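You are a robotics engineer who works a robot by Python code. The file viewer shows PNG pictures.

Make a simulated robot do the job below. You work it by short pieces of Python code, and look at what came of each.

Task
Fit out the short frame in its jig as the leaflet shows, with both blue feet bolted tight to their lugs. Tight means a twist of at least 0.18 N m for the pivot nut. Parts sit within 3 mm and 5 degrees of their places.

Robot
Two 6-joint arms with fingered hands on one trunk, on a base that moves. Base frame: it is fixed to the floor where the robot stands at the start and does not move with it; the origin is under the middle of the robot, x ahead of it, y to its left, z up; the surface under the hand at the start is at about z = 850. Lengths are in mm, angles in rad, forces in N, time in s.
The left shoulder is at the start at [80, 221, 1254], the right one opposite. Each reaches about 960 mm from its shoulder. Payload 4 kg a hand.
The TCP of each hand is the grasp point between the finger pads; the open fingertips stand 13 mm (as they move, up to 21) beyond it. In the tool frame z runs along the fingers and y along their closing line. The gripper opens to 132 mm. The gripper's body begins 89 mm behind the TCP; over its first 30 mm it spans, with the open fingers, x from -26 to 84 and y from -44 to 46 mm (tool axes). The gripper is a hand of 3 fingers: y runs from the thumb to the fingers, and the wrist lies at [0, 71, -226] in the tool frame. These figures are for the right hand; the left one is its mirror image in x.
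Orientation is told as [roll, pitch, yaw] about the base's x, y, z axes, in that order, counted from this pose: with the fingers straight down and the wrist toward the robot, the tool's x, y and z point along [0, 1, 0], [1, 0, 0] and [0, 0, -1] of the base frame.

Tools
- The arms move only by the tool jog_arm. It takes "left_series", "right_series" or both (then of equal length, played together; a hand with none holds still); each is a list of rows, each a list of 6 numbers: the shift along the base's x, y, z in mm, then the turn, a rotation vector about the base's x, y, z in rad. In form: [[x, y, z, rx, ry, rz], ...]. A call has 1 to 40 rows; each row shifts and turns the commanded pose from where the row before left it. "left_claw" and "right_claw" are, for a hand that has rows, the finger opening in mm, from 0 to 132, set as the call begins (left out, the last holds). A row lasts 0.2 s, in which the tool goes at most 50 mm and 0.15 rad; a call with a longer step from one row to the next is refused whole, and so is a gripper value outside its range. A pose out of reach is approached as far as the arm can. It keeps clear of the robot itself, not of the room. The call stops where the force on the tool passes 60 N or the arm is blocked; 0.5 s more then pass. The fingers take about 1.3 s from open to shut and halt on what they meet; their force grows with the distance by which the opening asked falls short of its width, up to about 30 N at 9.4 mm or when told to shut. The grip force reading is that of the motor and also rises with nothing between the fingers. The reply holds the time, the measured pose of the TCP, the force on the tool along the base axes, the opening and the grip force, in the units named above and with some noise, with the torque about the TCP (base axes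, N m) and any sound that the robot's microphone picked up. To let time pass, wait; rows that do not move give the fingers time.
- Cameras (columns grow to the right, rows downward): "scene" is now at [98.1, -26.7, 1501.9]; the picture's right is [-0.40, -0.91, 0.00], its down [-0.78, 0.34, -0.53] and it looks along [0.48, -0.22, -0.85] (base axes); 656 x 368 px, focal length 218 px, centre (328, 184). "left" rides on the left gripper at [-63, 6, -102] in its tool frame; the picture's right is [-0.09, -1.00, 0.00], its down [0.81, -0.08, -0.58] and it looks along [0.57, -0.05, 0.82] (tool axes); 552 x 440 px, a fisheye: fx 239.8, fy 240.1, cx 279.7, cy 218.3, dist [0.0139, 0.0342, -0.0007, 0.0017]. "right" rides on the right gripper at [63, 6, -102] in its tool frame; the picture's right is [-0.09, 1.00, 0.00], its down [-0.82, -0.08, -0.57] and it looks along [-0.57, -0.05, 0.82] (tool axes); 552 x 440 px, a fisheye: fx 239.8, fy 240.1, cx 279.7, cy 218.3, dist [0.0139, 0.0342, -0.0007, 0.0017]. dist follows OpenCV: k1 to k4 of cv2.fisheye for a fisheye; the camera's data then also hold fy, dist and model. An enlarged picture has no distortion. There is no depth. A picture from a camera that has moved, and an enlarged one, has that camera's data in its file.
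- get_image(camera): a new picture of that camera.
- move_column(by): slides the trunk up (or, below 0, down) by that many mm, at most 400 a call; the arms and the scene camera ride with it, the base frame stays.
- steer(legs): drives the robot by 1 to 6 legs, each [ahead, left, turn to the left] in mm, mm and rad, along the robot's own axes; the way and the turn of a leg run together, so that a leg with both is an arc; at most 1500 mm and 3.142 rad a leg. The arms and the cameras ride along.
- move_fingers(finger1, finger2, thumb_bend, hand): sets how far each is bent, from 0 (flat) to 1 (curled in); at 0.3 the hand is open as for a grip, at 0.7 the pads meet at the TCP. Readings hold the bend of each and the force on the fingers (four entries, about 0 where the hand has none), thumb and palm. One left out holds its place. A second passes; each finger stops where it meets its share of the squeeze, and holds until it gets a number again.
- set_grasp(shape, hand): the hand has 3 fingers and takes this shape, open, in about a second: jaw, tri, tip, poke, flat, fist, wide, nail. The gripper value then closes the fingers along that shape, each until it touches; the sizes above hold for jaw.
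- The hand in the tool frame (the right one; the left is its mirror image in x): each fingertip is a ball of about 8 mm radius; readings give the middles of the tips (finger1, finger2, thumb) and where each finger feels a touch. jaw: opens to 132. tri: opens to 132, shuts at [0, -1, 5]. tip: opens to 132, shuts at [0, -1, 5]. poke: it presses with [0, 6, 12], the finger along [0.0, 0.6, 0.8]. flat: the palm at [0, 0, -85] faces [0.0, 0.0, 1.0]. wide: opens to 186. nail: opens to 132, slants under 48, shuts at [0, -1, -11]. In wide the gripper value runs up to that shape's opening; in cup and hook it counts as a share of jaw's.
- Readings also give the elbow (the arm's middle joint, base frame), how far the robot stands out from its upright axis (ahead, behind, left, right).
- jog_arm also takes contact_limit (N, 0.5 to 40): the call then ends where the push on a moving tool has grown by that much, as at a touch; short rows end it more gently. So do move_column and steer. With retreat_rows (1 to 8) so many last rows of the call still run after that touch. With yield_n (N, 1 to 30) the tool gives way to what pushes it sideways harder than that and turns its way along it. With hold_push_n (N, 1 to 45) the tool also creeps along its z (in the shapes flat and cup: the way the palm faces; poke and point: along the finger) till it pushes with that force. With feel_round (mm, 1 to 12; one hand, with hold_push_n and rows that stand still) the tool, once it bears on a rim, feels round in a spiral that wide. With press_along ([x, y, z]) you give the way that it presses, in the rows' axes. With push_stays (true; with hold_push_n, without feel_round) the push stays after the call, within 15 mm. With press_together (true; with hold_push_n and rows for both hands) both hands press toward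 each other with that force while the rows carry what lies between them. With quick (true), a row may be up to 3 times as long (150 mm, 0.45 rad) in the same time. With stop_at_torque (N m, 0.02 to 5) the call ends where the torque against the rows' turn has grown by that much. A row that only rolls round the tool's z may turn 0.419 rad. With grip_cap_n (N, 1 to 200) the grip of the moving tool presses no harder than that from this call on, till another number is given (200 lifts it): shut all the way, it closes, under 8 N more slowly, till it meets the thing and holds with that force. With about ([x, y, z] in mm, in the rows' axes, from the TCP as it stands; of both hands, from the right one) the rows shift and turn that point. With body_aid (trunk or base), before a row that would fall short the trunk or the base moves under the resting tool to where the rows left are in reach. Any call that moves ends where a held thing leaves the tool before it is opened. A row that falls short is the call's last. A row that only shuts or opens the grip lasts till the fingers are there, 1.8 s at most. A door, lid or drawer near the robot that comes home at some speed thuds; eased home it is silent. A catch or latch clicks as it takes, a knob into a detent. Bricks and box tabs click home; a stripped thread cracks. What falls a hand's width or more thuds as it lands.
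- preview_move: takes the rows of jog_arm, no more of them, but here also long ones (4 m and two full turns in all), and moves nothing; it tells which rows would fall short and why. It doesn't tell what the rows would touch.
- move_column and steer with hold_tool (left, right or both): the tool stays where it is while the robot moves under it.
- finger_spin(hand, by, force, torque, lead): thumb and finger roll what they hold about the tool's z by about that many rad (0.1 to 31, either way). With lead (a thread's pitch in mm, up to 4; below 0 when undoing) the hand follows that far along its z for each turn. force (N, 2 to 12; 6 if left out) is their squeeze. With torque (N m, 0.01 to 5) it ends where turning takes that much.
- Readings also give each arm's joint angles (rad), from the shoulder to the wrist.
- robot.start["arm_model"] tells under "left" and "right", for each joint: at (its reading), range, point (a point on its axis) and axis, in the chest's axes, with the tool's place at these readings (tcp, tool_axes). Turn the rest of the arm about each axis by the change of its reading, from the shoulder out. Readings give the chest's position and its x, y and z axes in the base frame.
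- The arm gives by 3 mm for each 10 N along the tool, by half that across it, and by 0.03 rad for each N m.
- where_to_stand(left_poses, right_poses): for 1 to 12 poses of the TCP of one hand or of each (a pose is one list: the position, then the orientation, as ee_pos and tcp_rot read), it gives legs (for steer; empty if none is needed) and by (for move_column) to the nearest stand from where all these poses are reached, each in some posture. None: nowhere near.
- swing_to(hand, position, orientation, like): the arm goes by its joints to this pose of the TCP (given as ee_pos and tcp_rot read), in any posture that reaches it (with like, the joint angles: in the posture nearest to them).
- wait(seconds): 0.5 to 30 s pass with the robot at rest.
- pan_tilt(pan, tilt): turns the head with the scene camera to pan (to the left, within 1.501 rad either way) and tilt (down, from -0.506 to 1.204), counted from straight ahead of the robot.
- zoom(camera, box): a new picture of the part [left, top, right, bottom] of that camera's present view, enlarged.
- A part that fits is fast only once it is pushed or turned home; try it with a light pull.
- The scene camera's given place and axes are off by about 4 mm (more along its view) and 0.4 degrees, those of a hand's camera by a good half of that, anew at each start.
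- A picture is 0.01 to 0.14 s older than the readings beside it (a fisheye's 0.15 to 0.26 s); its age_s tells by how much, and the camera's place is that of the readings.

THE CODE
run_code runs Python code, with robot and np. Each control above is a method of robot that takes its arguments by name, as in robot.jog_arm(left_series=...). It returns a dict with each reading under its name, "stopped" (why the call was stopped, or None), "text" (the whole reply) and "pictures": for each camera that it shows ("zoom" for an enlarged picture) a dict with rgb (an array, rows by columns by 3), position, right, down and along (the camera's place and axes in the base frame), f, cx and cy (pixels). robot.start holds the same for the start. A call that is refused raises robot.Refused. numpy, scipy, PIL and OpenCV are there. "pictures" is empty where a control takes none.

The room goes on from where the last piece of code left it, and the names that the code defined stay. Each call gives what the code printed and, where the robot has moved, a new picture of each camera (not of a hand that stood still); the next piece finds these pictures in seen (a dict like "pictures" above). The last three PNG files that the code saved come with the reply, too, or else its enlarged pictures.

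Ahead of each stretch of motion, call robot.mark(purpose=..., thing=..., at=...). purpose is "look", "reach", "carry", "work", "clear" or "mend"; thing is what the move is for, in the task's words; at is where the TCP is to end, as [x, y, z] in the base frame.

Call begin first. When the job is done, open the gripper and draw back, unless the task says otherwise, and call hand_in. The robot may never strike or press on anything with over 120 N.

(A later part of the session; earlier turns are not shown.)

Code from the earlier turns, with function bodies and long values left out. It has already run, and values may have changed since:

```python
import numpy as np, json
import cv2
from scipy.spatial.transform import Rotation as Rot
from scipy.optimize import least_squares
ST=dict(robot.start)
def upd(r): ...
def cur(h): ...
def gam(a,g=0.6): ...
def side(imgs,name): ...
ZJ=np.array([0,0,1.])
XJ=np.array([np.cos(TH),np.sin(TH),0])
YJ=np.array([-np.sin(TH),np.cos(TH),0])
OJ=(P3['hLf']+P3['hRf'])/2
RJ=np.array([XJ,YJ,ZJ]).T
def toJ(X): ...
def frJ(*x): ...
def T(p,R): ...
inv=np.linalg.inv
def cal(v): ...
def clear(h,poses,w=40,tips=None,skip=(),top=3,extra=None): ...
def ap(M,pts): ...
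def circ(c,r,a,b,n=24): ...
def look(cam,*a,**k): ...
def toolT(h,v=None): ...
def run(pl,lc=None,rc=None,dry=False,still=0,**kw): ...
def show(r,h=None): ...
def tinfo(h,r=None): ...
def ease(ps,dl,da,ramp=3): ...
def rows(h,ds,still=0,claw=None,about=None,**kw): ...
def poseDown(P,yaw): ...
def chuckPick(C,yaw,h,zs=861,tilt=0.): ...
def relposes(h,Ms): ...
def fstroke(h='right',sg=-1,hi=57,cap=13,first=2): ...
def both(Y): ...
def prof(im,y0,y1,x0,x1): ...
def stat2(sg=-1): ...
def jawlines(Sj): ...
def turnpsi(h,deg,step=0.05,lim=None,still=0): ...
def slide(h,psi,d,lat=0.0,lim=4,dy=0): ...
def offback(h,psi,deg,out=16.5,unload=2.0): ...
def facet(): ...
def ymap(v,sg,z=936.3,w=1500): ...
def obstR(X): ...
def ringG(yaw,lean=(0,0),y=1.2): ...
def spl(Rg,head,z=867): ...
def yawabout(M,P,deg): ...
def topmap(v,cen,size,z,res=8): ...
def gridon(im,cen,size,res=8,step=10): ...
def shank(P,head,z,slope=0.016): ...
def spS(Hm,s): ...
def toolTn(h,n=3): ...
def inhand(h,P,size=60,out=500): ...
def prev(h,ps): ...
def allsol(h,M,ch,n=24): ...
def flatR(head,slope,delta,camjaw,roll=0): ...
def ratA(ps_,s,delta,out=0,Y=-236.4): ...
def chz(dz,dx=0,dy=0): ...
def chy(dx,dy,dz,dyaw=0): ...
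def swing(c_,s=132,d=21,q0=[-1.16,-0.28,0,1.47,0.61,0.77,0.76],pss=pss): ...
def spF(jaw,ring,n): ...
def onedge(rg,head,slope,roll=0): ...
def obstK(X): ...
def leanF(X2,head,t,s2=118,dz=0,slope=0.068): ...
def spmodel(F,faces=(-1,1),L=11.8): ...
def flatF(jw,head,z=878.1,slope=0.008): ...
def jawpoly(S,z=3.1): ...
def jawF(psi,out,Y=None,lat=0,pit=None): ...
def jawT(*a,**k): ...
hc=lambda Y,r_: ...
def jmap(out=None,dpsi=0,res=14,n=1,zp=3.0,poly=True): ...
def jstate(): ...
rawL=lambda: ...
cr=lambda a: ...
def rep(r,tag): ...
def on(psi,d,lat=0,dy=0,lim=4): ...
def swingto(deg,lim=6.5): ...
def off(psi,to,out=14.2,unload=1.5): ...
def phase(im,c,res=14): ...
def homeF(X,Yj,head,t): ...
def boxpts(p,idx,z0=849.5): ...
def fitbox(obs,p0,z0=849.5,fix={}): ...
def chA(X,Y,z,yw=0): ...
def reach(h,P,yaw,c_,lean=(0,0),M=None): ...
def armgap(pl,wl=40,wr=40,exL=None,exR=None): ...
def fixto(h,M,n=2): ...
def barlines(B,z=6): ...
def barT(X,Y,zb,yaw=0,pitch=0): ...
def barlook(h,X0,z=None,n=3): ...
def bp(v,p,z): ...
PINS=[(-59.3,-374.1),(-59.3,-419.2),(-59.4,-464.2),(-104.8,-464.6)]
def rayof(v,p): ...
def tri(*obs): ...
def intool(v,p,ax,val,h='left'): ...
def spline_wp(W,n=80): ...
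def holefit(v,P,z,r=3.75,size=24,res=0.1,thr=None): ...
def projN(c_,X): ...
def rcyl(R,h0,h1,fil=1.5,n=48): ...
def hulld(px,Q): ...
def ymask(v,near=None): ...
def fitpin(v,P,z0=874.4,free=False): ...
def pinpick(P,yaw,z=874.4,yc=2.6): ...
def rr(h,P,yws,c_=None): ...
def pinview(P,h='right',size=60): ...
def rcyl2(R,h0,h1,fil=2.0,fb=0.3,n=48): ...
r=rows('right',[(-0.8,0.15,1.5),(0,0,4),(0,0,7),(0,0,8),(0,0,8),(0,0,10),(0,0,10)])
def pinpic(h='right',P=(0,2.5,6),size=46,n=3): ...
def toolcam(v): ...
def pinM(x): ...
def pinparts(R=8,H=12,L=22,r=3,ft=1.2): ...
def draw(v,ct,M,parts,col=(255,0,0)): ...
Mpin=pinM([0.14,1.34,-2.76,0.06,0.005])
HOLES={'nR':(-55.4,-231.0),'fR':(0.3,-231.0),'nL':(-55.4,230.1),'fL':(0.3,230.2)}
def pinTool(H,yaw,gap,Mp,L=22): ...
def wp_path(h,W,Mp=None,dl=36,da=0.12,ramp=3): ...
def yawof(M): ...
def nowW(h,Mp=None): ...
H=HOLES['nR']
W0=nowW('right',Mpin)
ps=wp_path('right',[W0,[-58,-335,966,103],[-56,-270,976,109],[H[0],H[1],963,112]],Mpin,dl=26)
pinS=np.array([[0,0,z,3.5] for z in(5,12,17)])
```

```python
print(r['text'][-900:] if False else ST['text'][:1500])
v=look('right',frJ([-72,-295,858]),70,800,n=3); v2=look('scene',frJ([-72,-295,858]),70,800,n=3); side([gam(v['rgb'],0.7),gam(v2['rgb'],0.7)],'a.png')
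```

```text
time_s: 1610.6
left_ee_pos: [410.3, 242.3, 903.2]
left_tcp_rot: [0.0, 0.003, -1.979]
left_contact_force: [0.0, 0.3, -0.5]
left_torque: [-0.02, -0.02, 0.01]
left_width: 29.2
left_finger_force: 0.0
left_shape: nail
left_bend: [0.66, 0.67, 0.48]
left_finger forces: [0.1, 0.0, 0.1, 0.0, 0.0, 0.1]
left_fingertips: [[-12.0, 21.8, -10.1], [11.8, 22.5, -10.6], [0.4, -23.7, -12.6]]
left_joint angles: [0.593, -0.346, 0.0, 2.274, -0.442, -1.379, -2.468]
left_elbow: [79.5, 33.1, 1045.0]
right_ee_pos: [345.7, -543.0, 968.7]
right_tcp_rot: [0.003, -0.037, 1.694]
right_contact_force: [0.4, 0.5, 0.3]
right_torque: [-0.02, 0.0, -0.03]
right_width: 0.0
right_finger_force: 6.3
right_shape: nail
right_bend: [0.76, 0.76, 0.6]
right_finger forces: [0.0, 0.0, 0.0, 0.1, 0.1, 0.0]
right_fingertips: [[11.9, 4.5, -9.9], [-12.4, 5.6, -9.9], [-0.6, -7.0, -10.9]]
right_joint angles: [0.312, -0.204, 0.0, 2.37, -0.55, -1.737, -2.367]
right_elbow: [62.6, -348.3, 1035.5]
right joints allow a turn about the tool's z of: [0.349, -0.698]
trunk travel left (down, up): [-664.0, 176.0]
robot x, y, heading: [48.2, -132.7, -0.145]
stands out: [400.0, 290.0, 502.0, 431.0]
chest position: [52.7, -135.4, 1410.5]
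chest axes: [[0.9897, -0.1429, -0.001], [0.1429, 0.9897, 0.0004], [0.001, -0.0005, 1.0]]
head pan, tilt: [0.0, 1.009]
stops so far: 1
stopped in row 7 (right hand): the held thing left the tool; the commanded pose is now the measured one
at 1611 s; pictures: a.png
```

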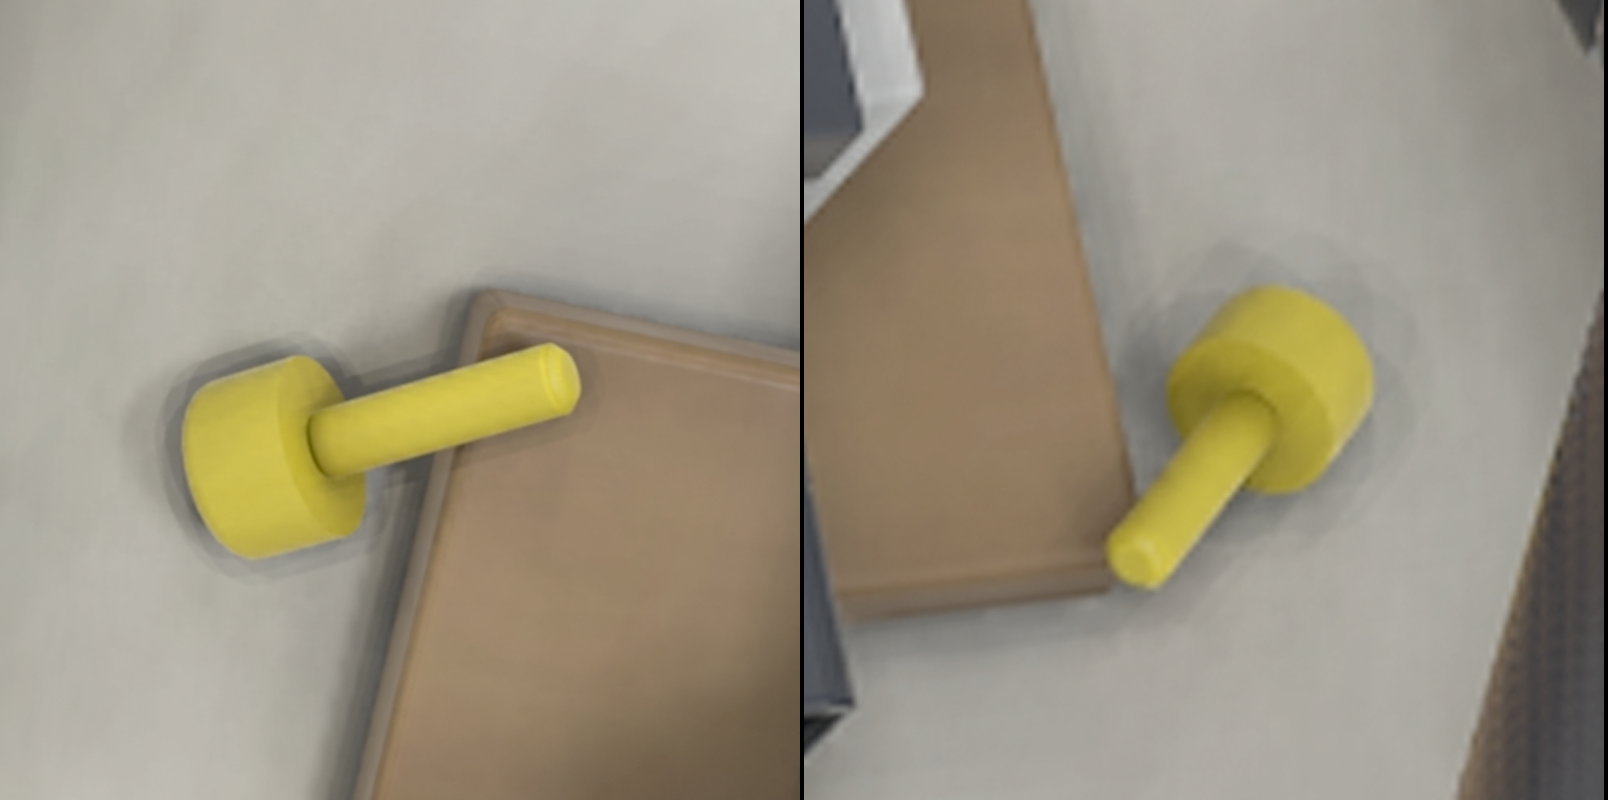

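```python
def frameZ(p,d):
    d=np.array(d,float); d/=np.linalg.norm(d); x=np.cross([0,0,1.],d); x/=np.linalg.norm(x); return T(np.array(p,float),np.c_[x,np.cross(d,x),d])
def lyingM(x): return frameZ(frJ(x[:3]),RJ@[np.cos(x[4])*np.cos(x[3]),np.cos(x[4])*np.sin(x[3]),np.sin(x[4])])
def fitlying(views,x0,dims=None):
    dat=[(cal(v),ymask2(v)[::5]) for v in views]
    def res(x):
        a,b=pinparts(*(x[5:9] if dims is None else dims),ft=0.8); M=lyingM(x); o=[]
        for c_,c in dat: o.append(np.minimum(hulld(projN(c_,ap(M,a)),c),hulld(projN(c_,ap(M,b)),c)))
        return np.concatenate(o)
    s=least_squares(res,list(x0)+([8,10,22,3] if dims is None else []),loss='soft_l1',f_scale=2,x_scale=[1,1,1,.03,.03]+([1,1,1,1] if dims is None else []))
    print(s.x.round(2),np.degrees(s.x[3:5]).round(1),'rms',np.sqrt(np.mean(s.fun**2)).round(2)); M=lyingM(s.x)
    side([draw(v,cal(v),M,pinparts(*(s.x[5:9] if dims is None else dims),ft=0.8)) for v in views],'a.png'); return s.x,M
def ymask2(v,thr=0.8):
    im=cv2.GaussianBlur(v['rgb'].astype(np.float32),(0,0),1.0); R_,G_,B_=im[...,0],im[...,1],im[...,2]
    m=((G_-B_>0.33*G_)&(G_>thr*R_)&(G_>40)).astype(np.uint8); m=cv2.morphologyEx(m,cv2.MORPH_OPEN,np.ones((5,5),np.uint8)); n,lab,st,ce=cv2.connectedComponentsWithStats(m)
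    k=min([i for i in range(1,n) if st[i,4]>300],key=lambda i:np.linalg.norm(ce[i]-np.array(m.shape[::-1])/2)); m=(lab==k).astype(np.uint8)
    return max(cv2.findContours(m,cv2.RETR_EXTERNAL,cv2.CHAIN_APPROX_NONE)[0],key=len)[:,0].astype(float)+0.5
a=toJ(tri((v,(325,445)),(v2,(440,425)))[0]) if isinstance(tri((v,(325,445)),(v2,(440,425))),tuple) else toJ(tri((v,(325,445)),(v2,(440,425))))
b=tri((v,(565,378)),(v2,(335,562))); b=toJ(b[0] if isinstance(b,tuple) else b); print(a,b,np.linalg.norm(b-a))
d=b-a; xF,MF=fitlying([v,v2],[*a,np.arctan2(d[1],d[0]),np.arcsin(d[2]/np.linalg.norm(d))])
```

```text
[ -70.85 -300.72  861.04] [ -83.46 -284.24  870.39] 22.759099309054488
[ -69.42 -302.44  869.15    2.27    0.68    7.71    8.66   52.88    2.98] [130.   39.1] rms 18.87
at 1611 s; pictures: a.png
```

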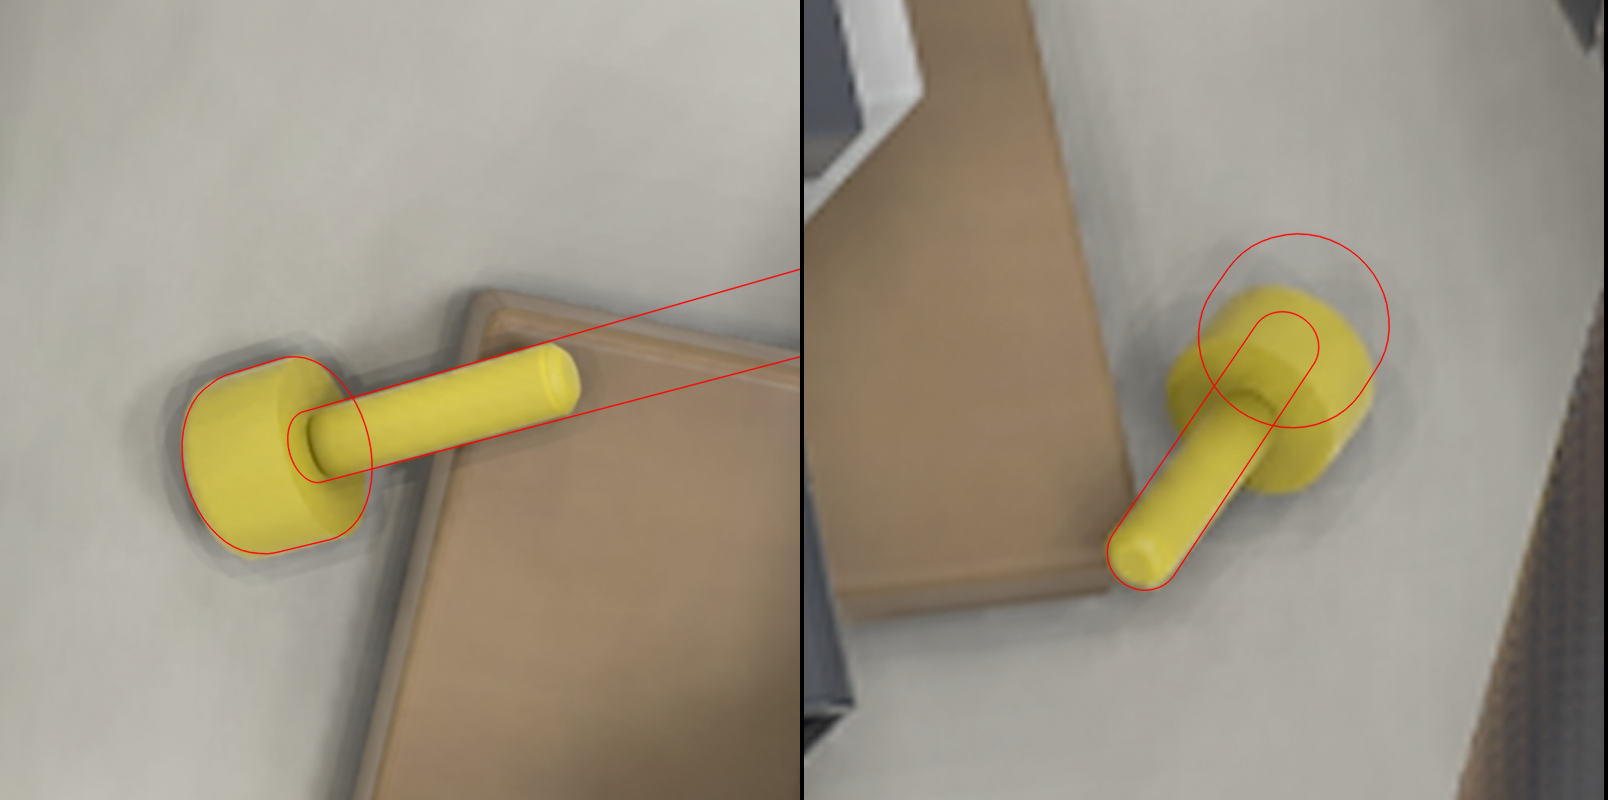

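```python
def ymask2(v,thr=0.84,k_=0.36):
    im=cv2.GaussianBlur(v['rgb'].astype(np.float32),(0,0),1.0); R_,G_,B_=im[...,0],im[...,1],im[...,2]
    m=((G_-B_>k_*G_)&(G_>thr*R_)&(G_>40)).astype(np.uint8); m=cv2.morphologyEx(m,cv2.MORPH_OPEN,np.ones((5,5),np.uint8)); m=cv2.morphologyEx(m,cv2.MORPH_CLOSE,np.ones((15,15),np.uint8)); n,lab,st,ce=cv2.connectedComponentsWithStats(m)
    k=min([i for i in range(1,n) if st[i,4]>3000],key=lambda i:np.linalg.norm(ce[i]-np.array(m.shape[::-1])/2)); m=(lab==k).astype(np.uint8)
    return max(cv2.findContours(m,cv2.RETR_EXTERNAL,cv2.CHAIN_APPROX_NONE)[0],key=len)[:,0].astype(float)+0.5
print(v2['rgb'][400,440],v2['rgb'][440,500],v2['rgb'][330,480],v2['rgb'][300,150],v['rgb'][450,240],v['rgb'][600,600])
o=[]
for vv in(v,v2):
    im=gam(vv['rgb'],0.7).copy()
    for p in ymask2(vv): im[int(p[1]),int(p[0])]=(255,0,0)
    o.append(im)
side(o,'b.png')
xF,MF=fitlying([v,v2],[*a,np.arctan2(d[1],d[0]),np.arcsin(d[2]/np.linalg.norm(d))])
```

```text
[108  94  16] [140 124  30] [163 146  43] [115  93  65] [187 168  49] [126 101  71]
[ -69.33 -302.41  868.8     2.27    0.69    7.7     8.63   53.04    2.89] [130.3  39.4] rms 18.83
at 1611 s; pictures: b.png, a.png
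```

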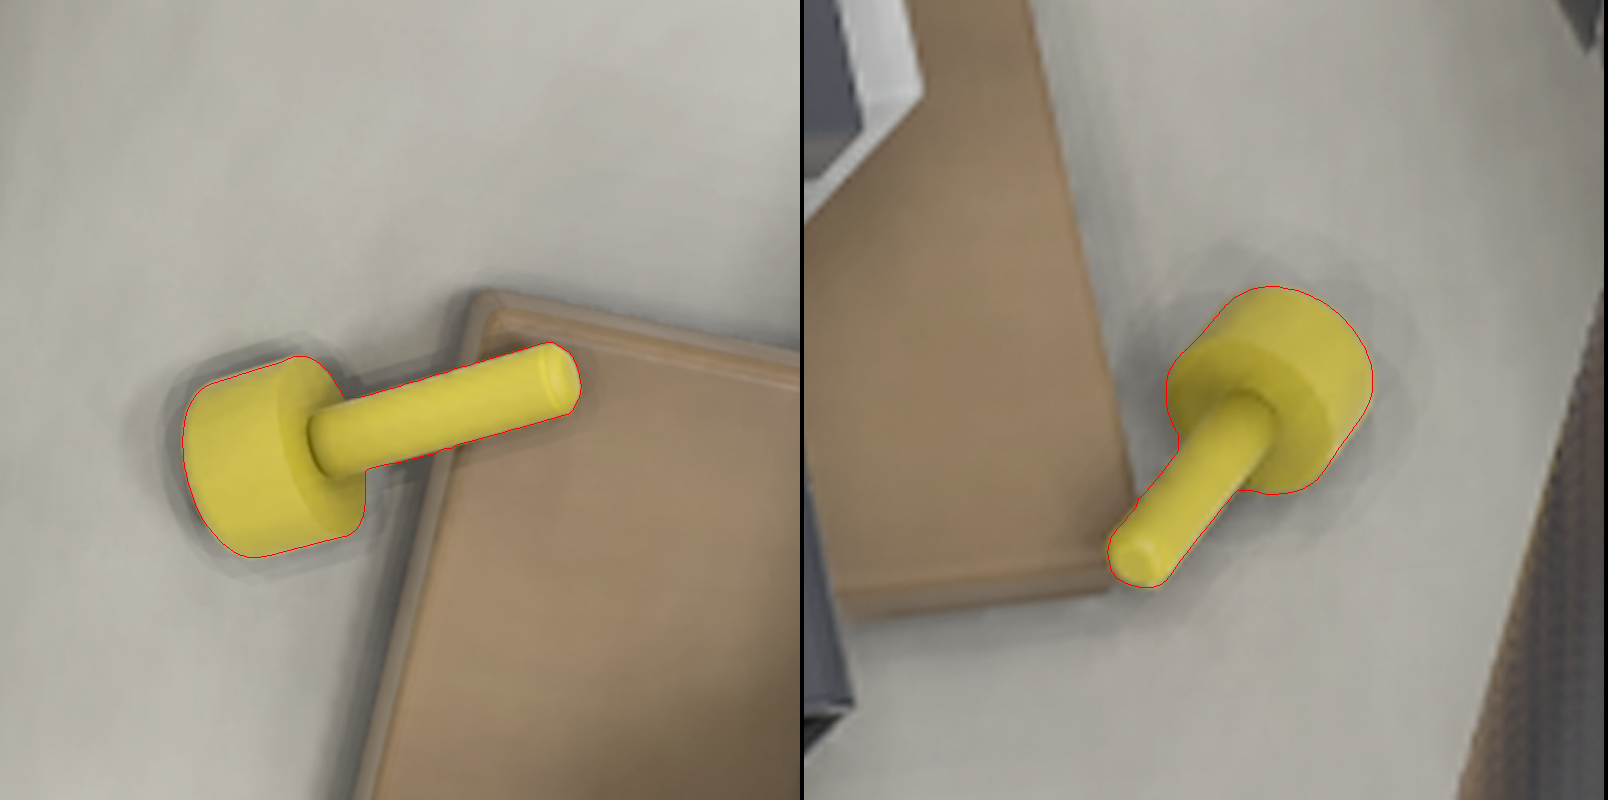

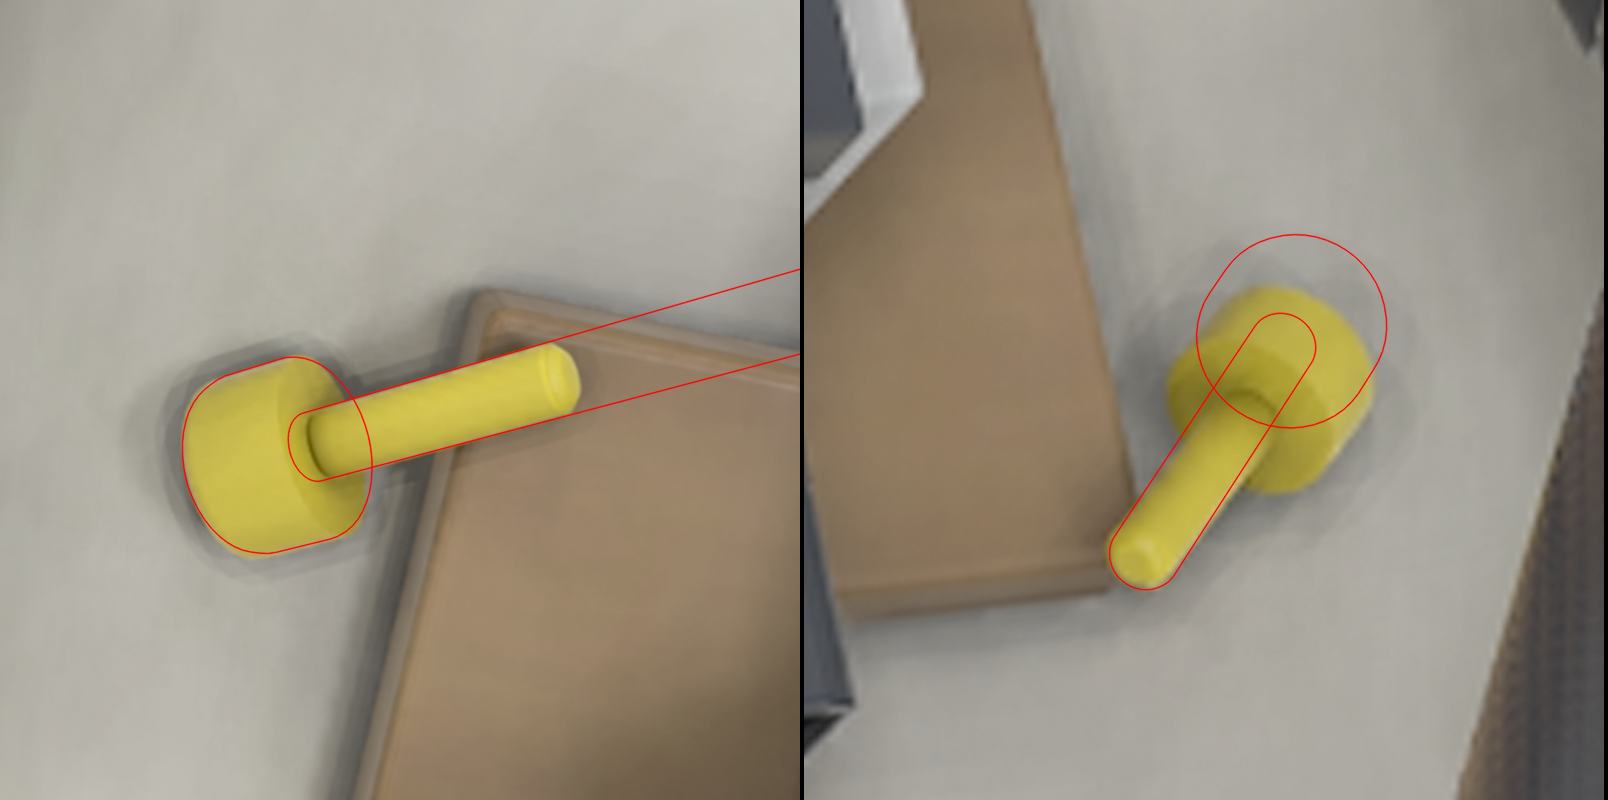

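```python
def fitlying(views,x0,dims=None,zs=849.5):
    dat=[(cal(v),ymask2(v)[::5]) for v in views]; n=len(views)-1
    def res(x):
        dm=x[5+2*n:] if dims is None else dims
        a,b=pinparts(*dm,ft=0.8); M=lyingM(x); o=[]
        for i,(c_,c) in enumerate(dat):
            c=c+(x[3+2*i:5+2*i] if i else 0); o.append(np.minimum(hulld(projN(c_,ap(M,a)),c),hulld(projN(c_,ap(M,b)),c)))
        if zs is not None: o.append([30*(((ap(M,a)-OJ)@RJ)[:,2].min()-zs)])
        return np.concatenate(o)
    s=least_squares(res,list(x0)+[0,0]*n+([8,10,22,3] if dims is None else []),loss='soft_l1',f_scale=6,x_scale=[1,1,1,.03,.03]+[10,10]*n+([1,1,1,1] if dims is None else []))
    print(s.x.round(2),np.degrees(s.x[3:5]).round(1),'rms',np.sqrt(np.mean(s.fun**2)).round(2)); M=lyingM(s.x)
    side([draw(v,cal(v),M,pinparts(*(s.x[5+2*n:] if dims is None else dims),ft=0.8)) for v in views],'a.png'); return s.x,M
xF,MF=fitlying([v,v2],[*a,np.arctan2(d[1],d[0]),np.arcsin(d[2]/np.linalg.norm(d))])
```

```text
[ -67.42 -300.42  860.32    2.23    0.46  -27.66  -59.9     7.97   10.09   23.98    3.1 ] [127.5  26.1] rms 4.5
at 1611 s; pictures: a.png
```

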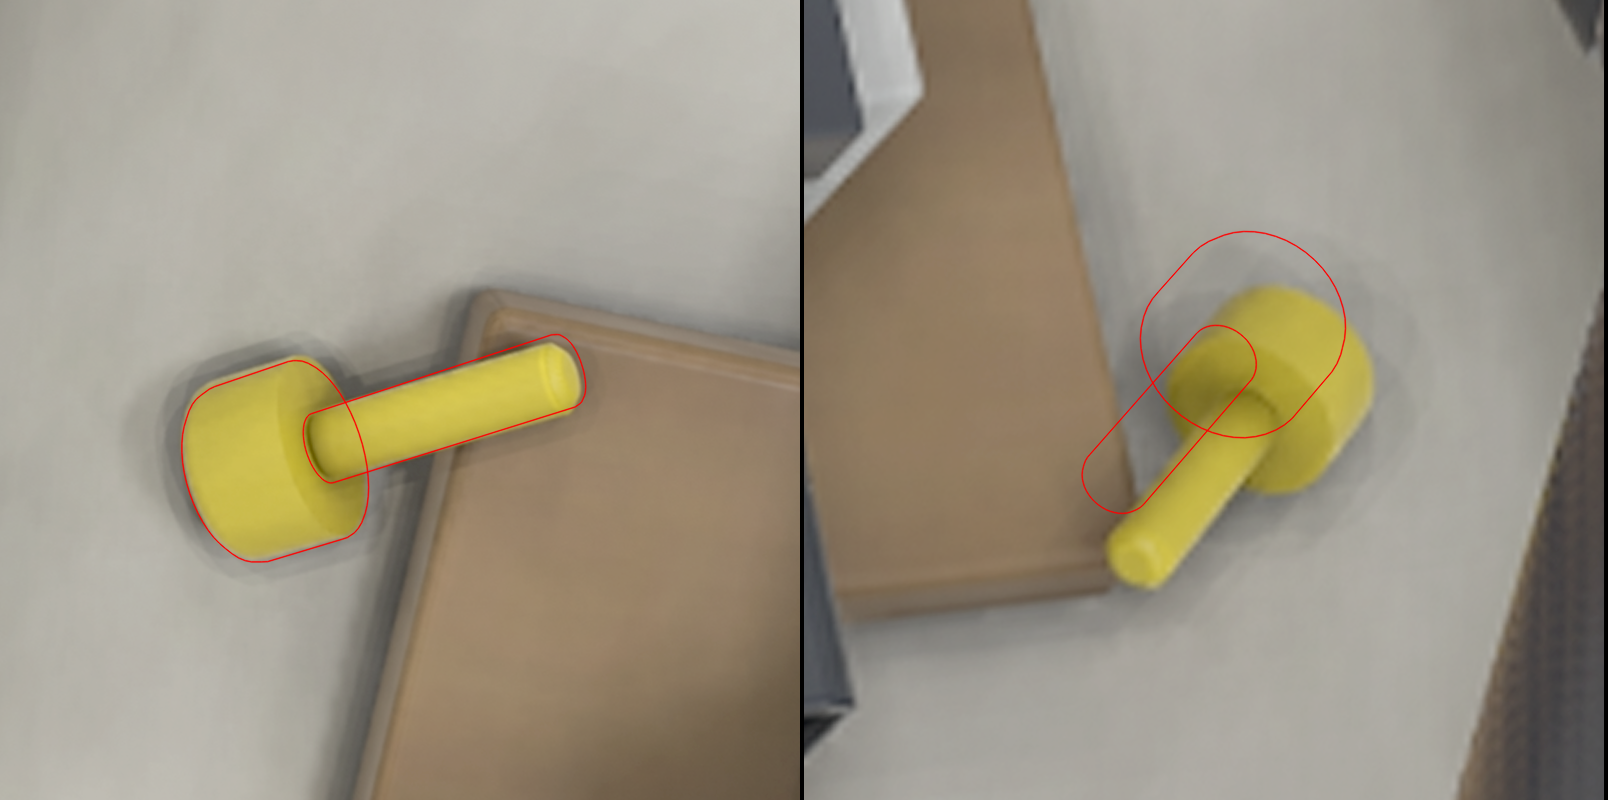

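```python
r=robot.wait(seconds=1.0); upd(r)
v=look('right',frJ([-75,-300,858]),110,800,n=2); v2=look('scene',frJ([-75,-300,858]),110,800,n=2); side([gam(v['rgb'],0.7),gam(v2['rgb'],0.7)],'a.png'); print(r['text'][-200:])
```

```text
[400.0, 290.0, 503.0, 430.0]
chest position: [52.6, -135.0, 1410.5]
chest axes: [[0.9897, -0.1429, -0.0009], [0.1429, 0.9897, 0.0], [0.0009, -0.0001, 1.0]]
head pan, tilt: [0.0, 1.009]
stops so far: 1
at 1614 s; pictures: scene, a.png
```

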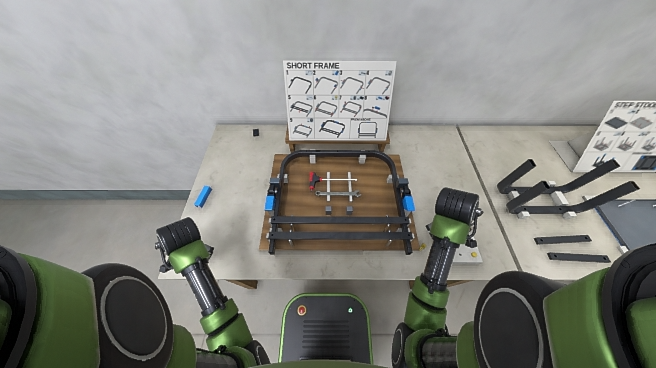

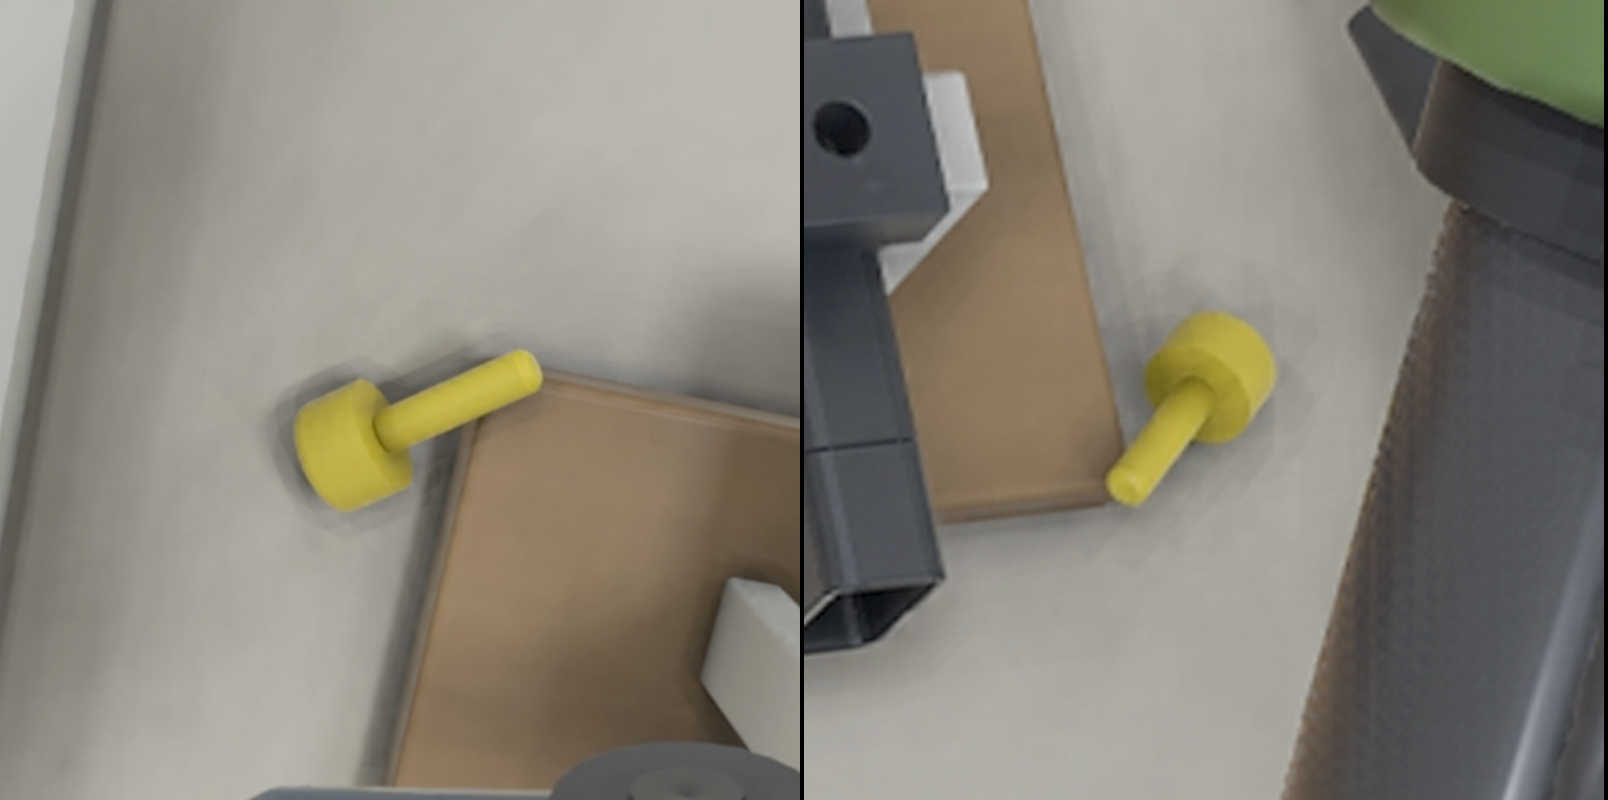

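```python
xF,MF=fitlying([v,v2],[-70,-301,861,2.3,0.45])
r=robot.wait(seconds=2.0); upd(r)
vb=look('right',frJ([-75,-300,858]),110,800,n=2); vb2=look('scene',frJ([-75,-300,858]),110,800,n=2)
xF,MF=fitlying([vb,vb2],xF[:5])
```

```text
[ -70.92 -300.66  859.81    2.28    0.34  -11.69  -15.59    7.85   10.53   22.63    3.09] [130.6  19.3] rms 0.92
[ -70.92 -300.64  859.81    2.28    0.34  -11.77  -15.53    7.87   10.49   22.65    3.07] [130.6  19.3] rms 0.91
at 1620 s; pictures: scene, a.png
```

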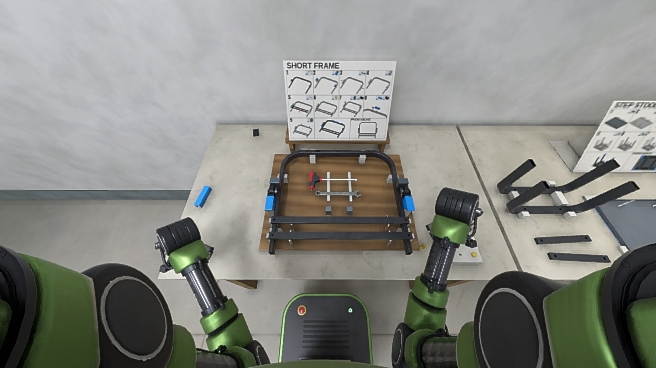

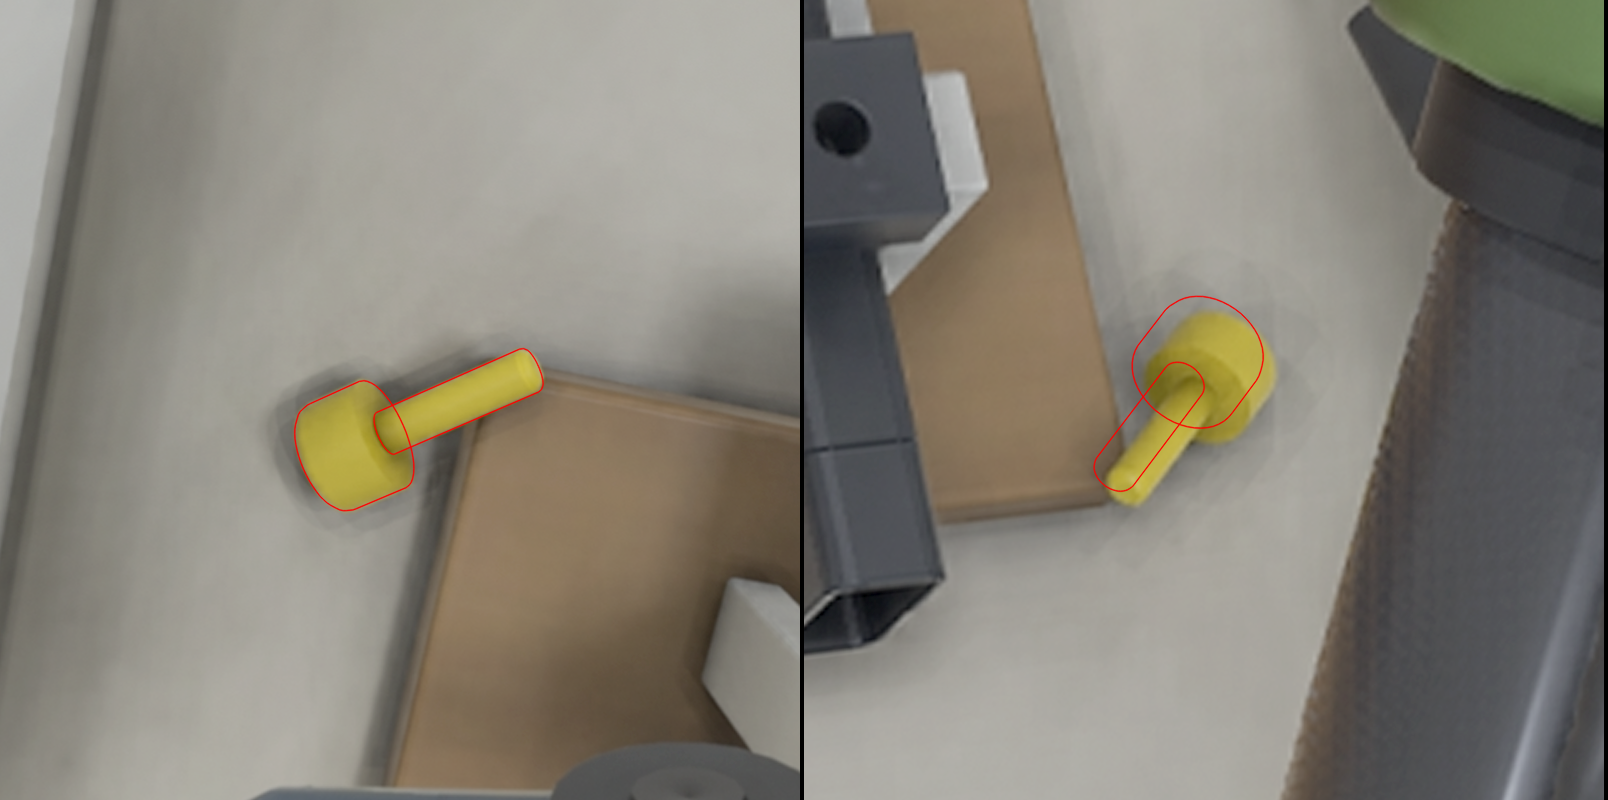

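```python
import linecache,re
src={k:''.join(v[2]) for k,v in linecache.cache.items() if k.startswith('code') and len(v)>2}
ks=sorted(src,key=lambda k:int(k[4:])); print(len(ks))
for k in ks:
    for l in src[k].split('\n'):
        if re.search(r"set_grasp|chuckPick\(|grip\('(right|left)',\s*[0-9]\b|mark\(purpose=.mend",l): print(k,l[:210])
```

```text
476
code33 r=grip('left',0,grip_cap_n=20)
code43 r=grip('right',0,grip_cap_n=25)
code49 robot.mark(purpose='mend',thing='left blue foot (level it again over its lug)',at=tgt[:3,3].round().tolist())
code57 r=grip('right',0,grip_cap_n=20)
code58 robot.mark(purpose='mend',thing='right blue foot (open the hand again and reach it)',at=G[:3,3].round().tolist())
code59 r=grip('right',0,grip_cap_n=20)
code65 r=grip('left',0,grip_cap_n=30)
code76 r=show(robot.set_grasp(shape='tri',hand='left'),'left'); print(r['left_fingertips'])
code79 r=grip('left',0,grip_cap_n=10,hold_push_n=2)
code80 robot.mark(purpose='mend',thing='bolt for the left foot (grip anew with the nails)',at=pbA.round().tolist())
code80 r=show(robot.set_grasp(shape='nail',hand='left'),'left'); print(r['left_fingertips'])
code82 r=grip('left',0,grip_cap_n=6,hold_push_n=5)
code87 robot.mark(purpose='mend',thing='fallen bolt (pick it up by its shank)',at=GS[:3,3].round().tolist())
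code87 r=show(robot.set_grasp(shape='jaw',hand='left'),'left')
code89 robot.mark(purpose='mend',thing='right hand, off the left hand',at=frJ(85,-415,1000).round().tolist())
code94 robot.mark(purpose='mend',thing='fallen bolt (pick it up by its shank)',at=GS[:3,3].round().tolist())
code106 r=show(robot.set_grasp(shape='nail',hand='left'),'left')
code116 r=robot.set_grasp(shape='tip',hand='left'); show(r,'left'); print(r['left_fingertips'])
code122 r=grip('left',0,grip_cap_n=5)
code125 robot.mark(purpose='mend',thing='bolt (standing in the plate)',at=MB[:3,3].round().tolist())
code126 r=grip('left',0,grip_cap_n=14,hold_push_n=3)
code128 r=robot.set_grasp(shape='nail',hand='left'); show(r,'left')
code129 r=grip('left',0,grip_cap_n=5,hold_push_n=3)
code137 r=robot.set_grasp(shape='nail',hand='right'); show(r,'right'); tinfo('left',r)
code141 r=grip('right',0,grip_cap_n=8); tinfo('right',r)
code177 r=grip('right',0,grip_cap_n=5,hold_push_n=3); tinfo('right',r)
code185 r=grip('left',0,grip_cap_n=8); tinfo('left',r)
code203 robot.mark(purpose='mend',thing='pivot nut (set down for a square grip)',at=frJ([130,160,864]).round(0).tolist())
code205 r=show(robot.set_grasp(shape='jaw',hand='right'),'right')
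code207 def chuckPick(C,yaw,h,zs=861,tilt=0.):
code207 Mp=chuckPick(C2,151.6,12); print(toJ(Mp[:3,3]))
code207 robot.mark(purpose='reach',thing='pivot nut',at=chuckPick(C2,151.6,0)[:3,3].round(0).tolist())
code209 Mp=chuckPick(C2b,151.6,1.5,tilt=-2.0)
code210 r=grip('right',0,n=2,grip_cap_n=6)
code237 r=grip('right',0,n=2,grip_cap_n=26); tinfo('right')
code249 r=grip('left',0,n=2,grip_cap_n=13)
code250 robot.mark(purpose='mend',thing='left bolt head (hold it)',at=frJ([115,262.5,944]).round(0).tolist())
code250 r=grip('left',0,n=2,grip_cap_n=14,hold_push_n=4); print(headErr('left',1),[l for l in r['text'].split('\n') if 'left_touch' in l])
code263 r=show(robot.set_grasp(shape='poke',hand='left'),'left'); r=show(robot.wait(seconds=0.5),'left'); tinfo('left')
code270 r=robot.set_grasp(shape='nail',hand='left'); show(r,'left')
code276 robot.mark(purpose='mend',thing='left foot: swing it back down onto its rest',at=frJ([75,230,998]).round().tolist())
code283 robot.mark(purpose='mend',thing='left pivot nut: tighten it again',at=frJ([140,230,1008]).round().tolist())
code296     print(round(yaw),bestm('left',chuckPick(Cn,yaw,0,849.5,-2),chest()))
code297 YAWN=an-120; Npre=up_(chuckPick(Cn,YAWN,0,849.5,-2),45)
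code298 robot.mark(purpose='mend',thing='spanner that slipped; left hand on to the second nut',at=G[:3,3].round().tolist())
code298 r=robot.set_grasp(shape='jaw',hand='left'); show(r,'left')
code300 r=grip('right',0,n=1,grip_cap_n=14)
code304 robot.mark(purpose='mend',thing='spanner: lay it flat on the board',at=ps[-1][0].round().tolist())
code307 YAWN=-127.7; Cn=np.array([285.35,521.6,856]); N8=chuckPick(Cn,YAWN,11,849.5,-2)
code307 robot.mark(purpose='reach',thing='second nut',at=chuckPick(Cn,YAWN,2.5,849.5,-2)[:3,3].round().tolist())
code309 N2=chuckPick(Cn,YAWN,5,849.5,-2); d=toJ(N2[:3,3])-toJ(Ml[:3,3]); print(d)
code310 r=grip('left',0,n=1,grip_cap_n=6); r=rows('left',[(0,0,0)]*2); tinfo('left',r)
code313 r=robot.set_grasp(shape='nail',hand='right'); show(r)
code326 robot.mark(purpose='mend',thing='right wrist off the table; right nut back into the left fingers',at=outerPose(172,-1)[:3,3].round().tolist())
code340 r=run({'left':pl}); r=robot.set_grasp(shape='nail',hand='left'); show(r,'left')
code341 r=grip('left',0,n=3,grip_cap_n=8,hold_push_n=3); tinfo('left',r)
code342 r=grip('left',0,n=3,grip_cap_n=7,hold_push_n=12); print(toJ(cur('left')[0]))
code342 r=grip('left',0,n=2,grip_cap_n=22,hold_push_n=12); tinfo('left',r)
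code365 robot.mark(purpose='mend',thing='spanner',at=GR[:3,3].round().tolist())
code365 r=show(robot.set_grasp(shape='jaw',hand='left'),'left')
code367     r=grip('left',0,1,grip_cap_n=18); tinfo('left',r)
code377 robot.mark(purpose='mend',thing='spanner',at=GS[:3,3].round().tolist())
code378 r=grip('left',0,1,grip_cap_n=20); w0=r['left_width']; ff=r['left_finger forces']
code381 robot.mark(purpose='mend',thing='spanner',at=PLC[:3,3].round().tolist())
code393 robot.mark(purpose='mend',thing='spanner',at=GP[:3,3].round().tolist())
code394     r=grip('left',0,1,grip_cap_n=16); tinfo('left',r)
code395 robot.mark(purpose='mend',thing='spanner',at=Ml[:3,3].round().tolist())
code406 r=grip('left',0,1,grip_cap_n=14); w0=r['left_width']; ff=r['left_finger forces']; tinfo('left',r); rb=rawL()
code425     r=show(robot.set_grasp(shape='nail',hand='left'),'left')
code426     r=show(robot.set_grasp(shape='nail',hand='left'),'left')
code430 r=grip('right',0,3,grip_cap_n=18,hold_push_n=3); tinfo('right',r)
code439     r=grip('left',0,3,grip_cap_n=18,hold_push_n=3); tinfo('left',r)
code440     r=grip('left',0,3,grip_cap_n=18,hold_push_n=3); tinfo('left',r)
code462 r=grip('right',0,3,grip_cap_n=9,hold_push_n=2); tinfo('right',r)
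code475         if re.search(r"set_grasp|chuckPick\(|grip\('(right|left)',\s*[0-9]\b|mark\(purpose=.mend",l): print(k,l[:210])
at 1620 s; pictures: none, as the robot has not moved
```

```python
PD=(7.9,10.5,22.6,3.0)
P=PINS[1]; Mh=chuckPick(P,100,14,874.4,-2); print(toJ(Mh[:3,3]))
robot.mark(purpose="reach", thing="yellow pin", at=chuckPick(P,100,1,874.4,-2)[:3,3].round(1).tolist())
print(clear('right',[cur('right')],132))
r=show(robot.set_grasp(shape='jaw',hand='right'),'right')
Mh=chuckPick(P,100,24,874.4,-2); W0=nowW('right'); 
Mc=toolT('right'); mid=T((Mc[:3,3]+Mh[:3,3])/2+ZJ*14,Mh[:3,:3])
ps=ease(relposes('right',[mid,Mh]),20,0.1,3); print(len(ps))
r=run({'right':ps},rc=22,still=1); tinfo('right',r)
def fitstand(v,P,z0=874.4):
    c_=cal(v); c=ymask2(v)[::3]
    def pts(x): return (rcyl2(7.9,z0,z0+10.5,1.8,0.4)+[x[0],x[1],0])@RJ.T+OJ
    s=least_squares(lambda x:hulld(projN(c_,pts(x)),c),[P[0],P[1]],loss='soft_l1')
    im=gam(v['rgb'],0.7).copy(); hp=cv2.convexHull(projN(c_,pts(s.x)).astype(np.float32))[:,0]; cv2.polylines(im,[np.round((hp-0.5)*8).astype(np.int32)],True,(255,0,0),1,cv2.LINE_AA,3)
    print(' pin',s.x.round(2),'rms',np.sqrt(np.mean(s.fun**2)).round(2)); return s.x,im
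def pinview(P,h='right',size=50,z0=874.4):
    v=look(h,frJ([P[0],P[1],z0+5]),size,800,n=3); x,im=fitstand(v,P,z0); Mt=toolT(h,v)
    c=ap(inv(Mt),[frJ([x[0],x[1],z0])])[0]; print(' pin base in tool',c.round(2),'tool axis',(RJ.T@Mt[:3,2]).round(3)); return x,im,Mt
x,im,Mt=pinview(P); side([im],'a.png')
```

```text
[ -58.76 -422.25  901.3 ]
 clear right [('bar2', (24.2, 0, 14)), ('stopsR', (27.5, 0, 14)), ('tubeR', (35.0, 0, 14))]
24.2
t=1621.5 stop=None
 right J[-56.1, -312.7, 968.8] F(J)[0.4, -0.2, -0.4] T(J)[0.01, -0.01, 0.01] w 130.4 gf 0.0 q [0.31, -0.2, 2.37, -0.55, -1.74, -2.37]
  >> stops so far: 1
11
 right: 10 rows, ik err 0.0000, margins [1.24 0.26 0.2  2.3  0.26 0.55], end q [ 0.63 -0.12  0.    2.12 -0.44 -1.49 -2.45], elbow zmin 1034
t=1624.3 stop=None
 right J[-60.7, -423.1, 910.6] F(J)[-0.3, -0.7, 0.1] T(J)[0.01, 0.02, 0.01] w 22.3 gf 0.0 q [0.64, -0.13, 2.12, -0.43, -1.48, -2.46]
  >> stops so far: 1
  right J [ -60.7 -423.1  910.6]  miss(J) [-1.8 -1.5 -0.6] rot miss [ 2. -2.  0.]
  tipsJ [[-76.0, -405.4, 906.6], [-51.8, -402.7, 906.2], [-57.3, -442.3, 906.0]] TCP [ -60.5 -423.4  910.7]
   [] tips [[12.2, 20.3, 4.9], [-12.1, 18.7, 5.3], [0.2, -19.3, 4.0]] F [0.0, 0.0, 0.0, 0.1, 0.0, 0.0]
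 pin [ -58.84 -419.36] rms 0.87
 pin base in tool [-2.19  2.31 36.46] tool axis [-0.    0.04 -1.  ]
at 1624 s; pictures: scene, right, a.png
```

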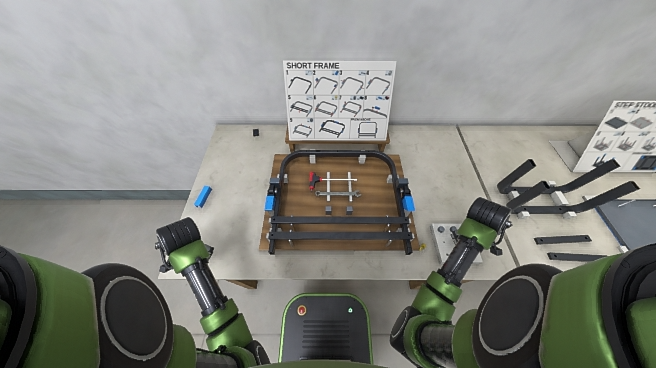

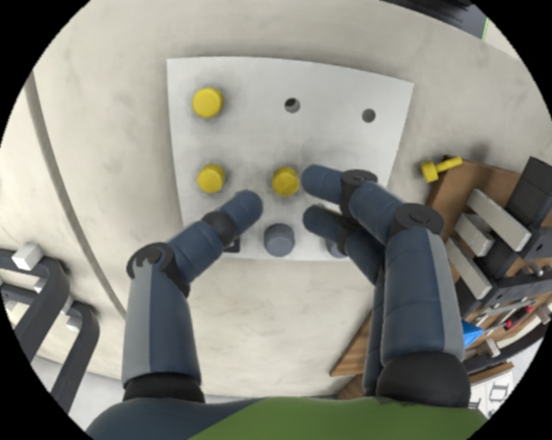

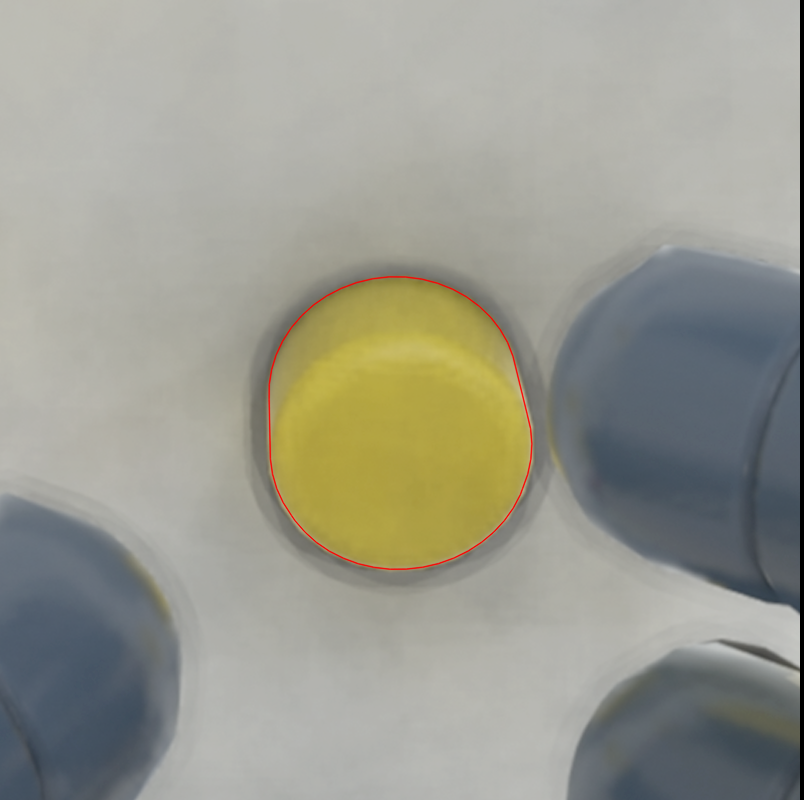

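```python
Mg=chuckPick(x,100,4.0,874.4,-2); e,rv=fixto('right',Mg)
r=rows('right',[(*(e*[0.6,0.6,0.3]),*(rv/2)),(*(e*[0.4,0.4,0.3]),*(rv/2)),e*[0,0,0.25],e*[0,0,0.15]],still=1)
x2,im,Mt=pinview(x); tinfo('right',r); side([im],'a.png')
```

```text
to go [  2.3   0.9 -19.4] [-4.  2.  1.]
t=1625.5 stop=None
 right J[-56.7, -422.5, 891.7] F(J)[-0.2, -0.1, 0.8] T(J)[0.0, -0.03, 0.01] w 21.2 gf 0.1 q [0.63, -0.14, 2.07, -0.45, -1.43, -2.43]
  >> stops so far: 1
 pin [ -59.51 -419.62] rms 3.64
 pin base in tool [ 2.26  2.59 17.37] tool axis [-0.01  0.03 -1.  ]
  tipsJ [[-70.8, -405.6, 886.4], [-48.1, -401.6, 886.9], [-53.8, -442.7, 887.2]] TCP [ -56.7 -422.3  891.7]
   [] tips [[11.0, 18.7, 5.9], [-12.1, 18.7, 5.3], [0.6, -20.7, 3.9]] F [0.0, 0.1, 0.0, 0.0, 0.0, 0.0]
at 1626 s; pictures: scene, right, a.png
```

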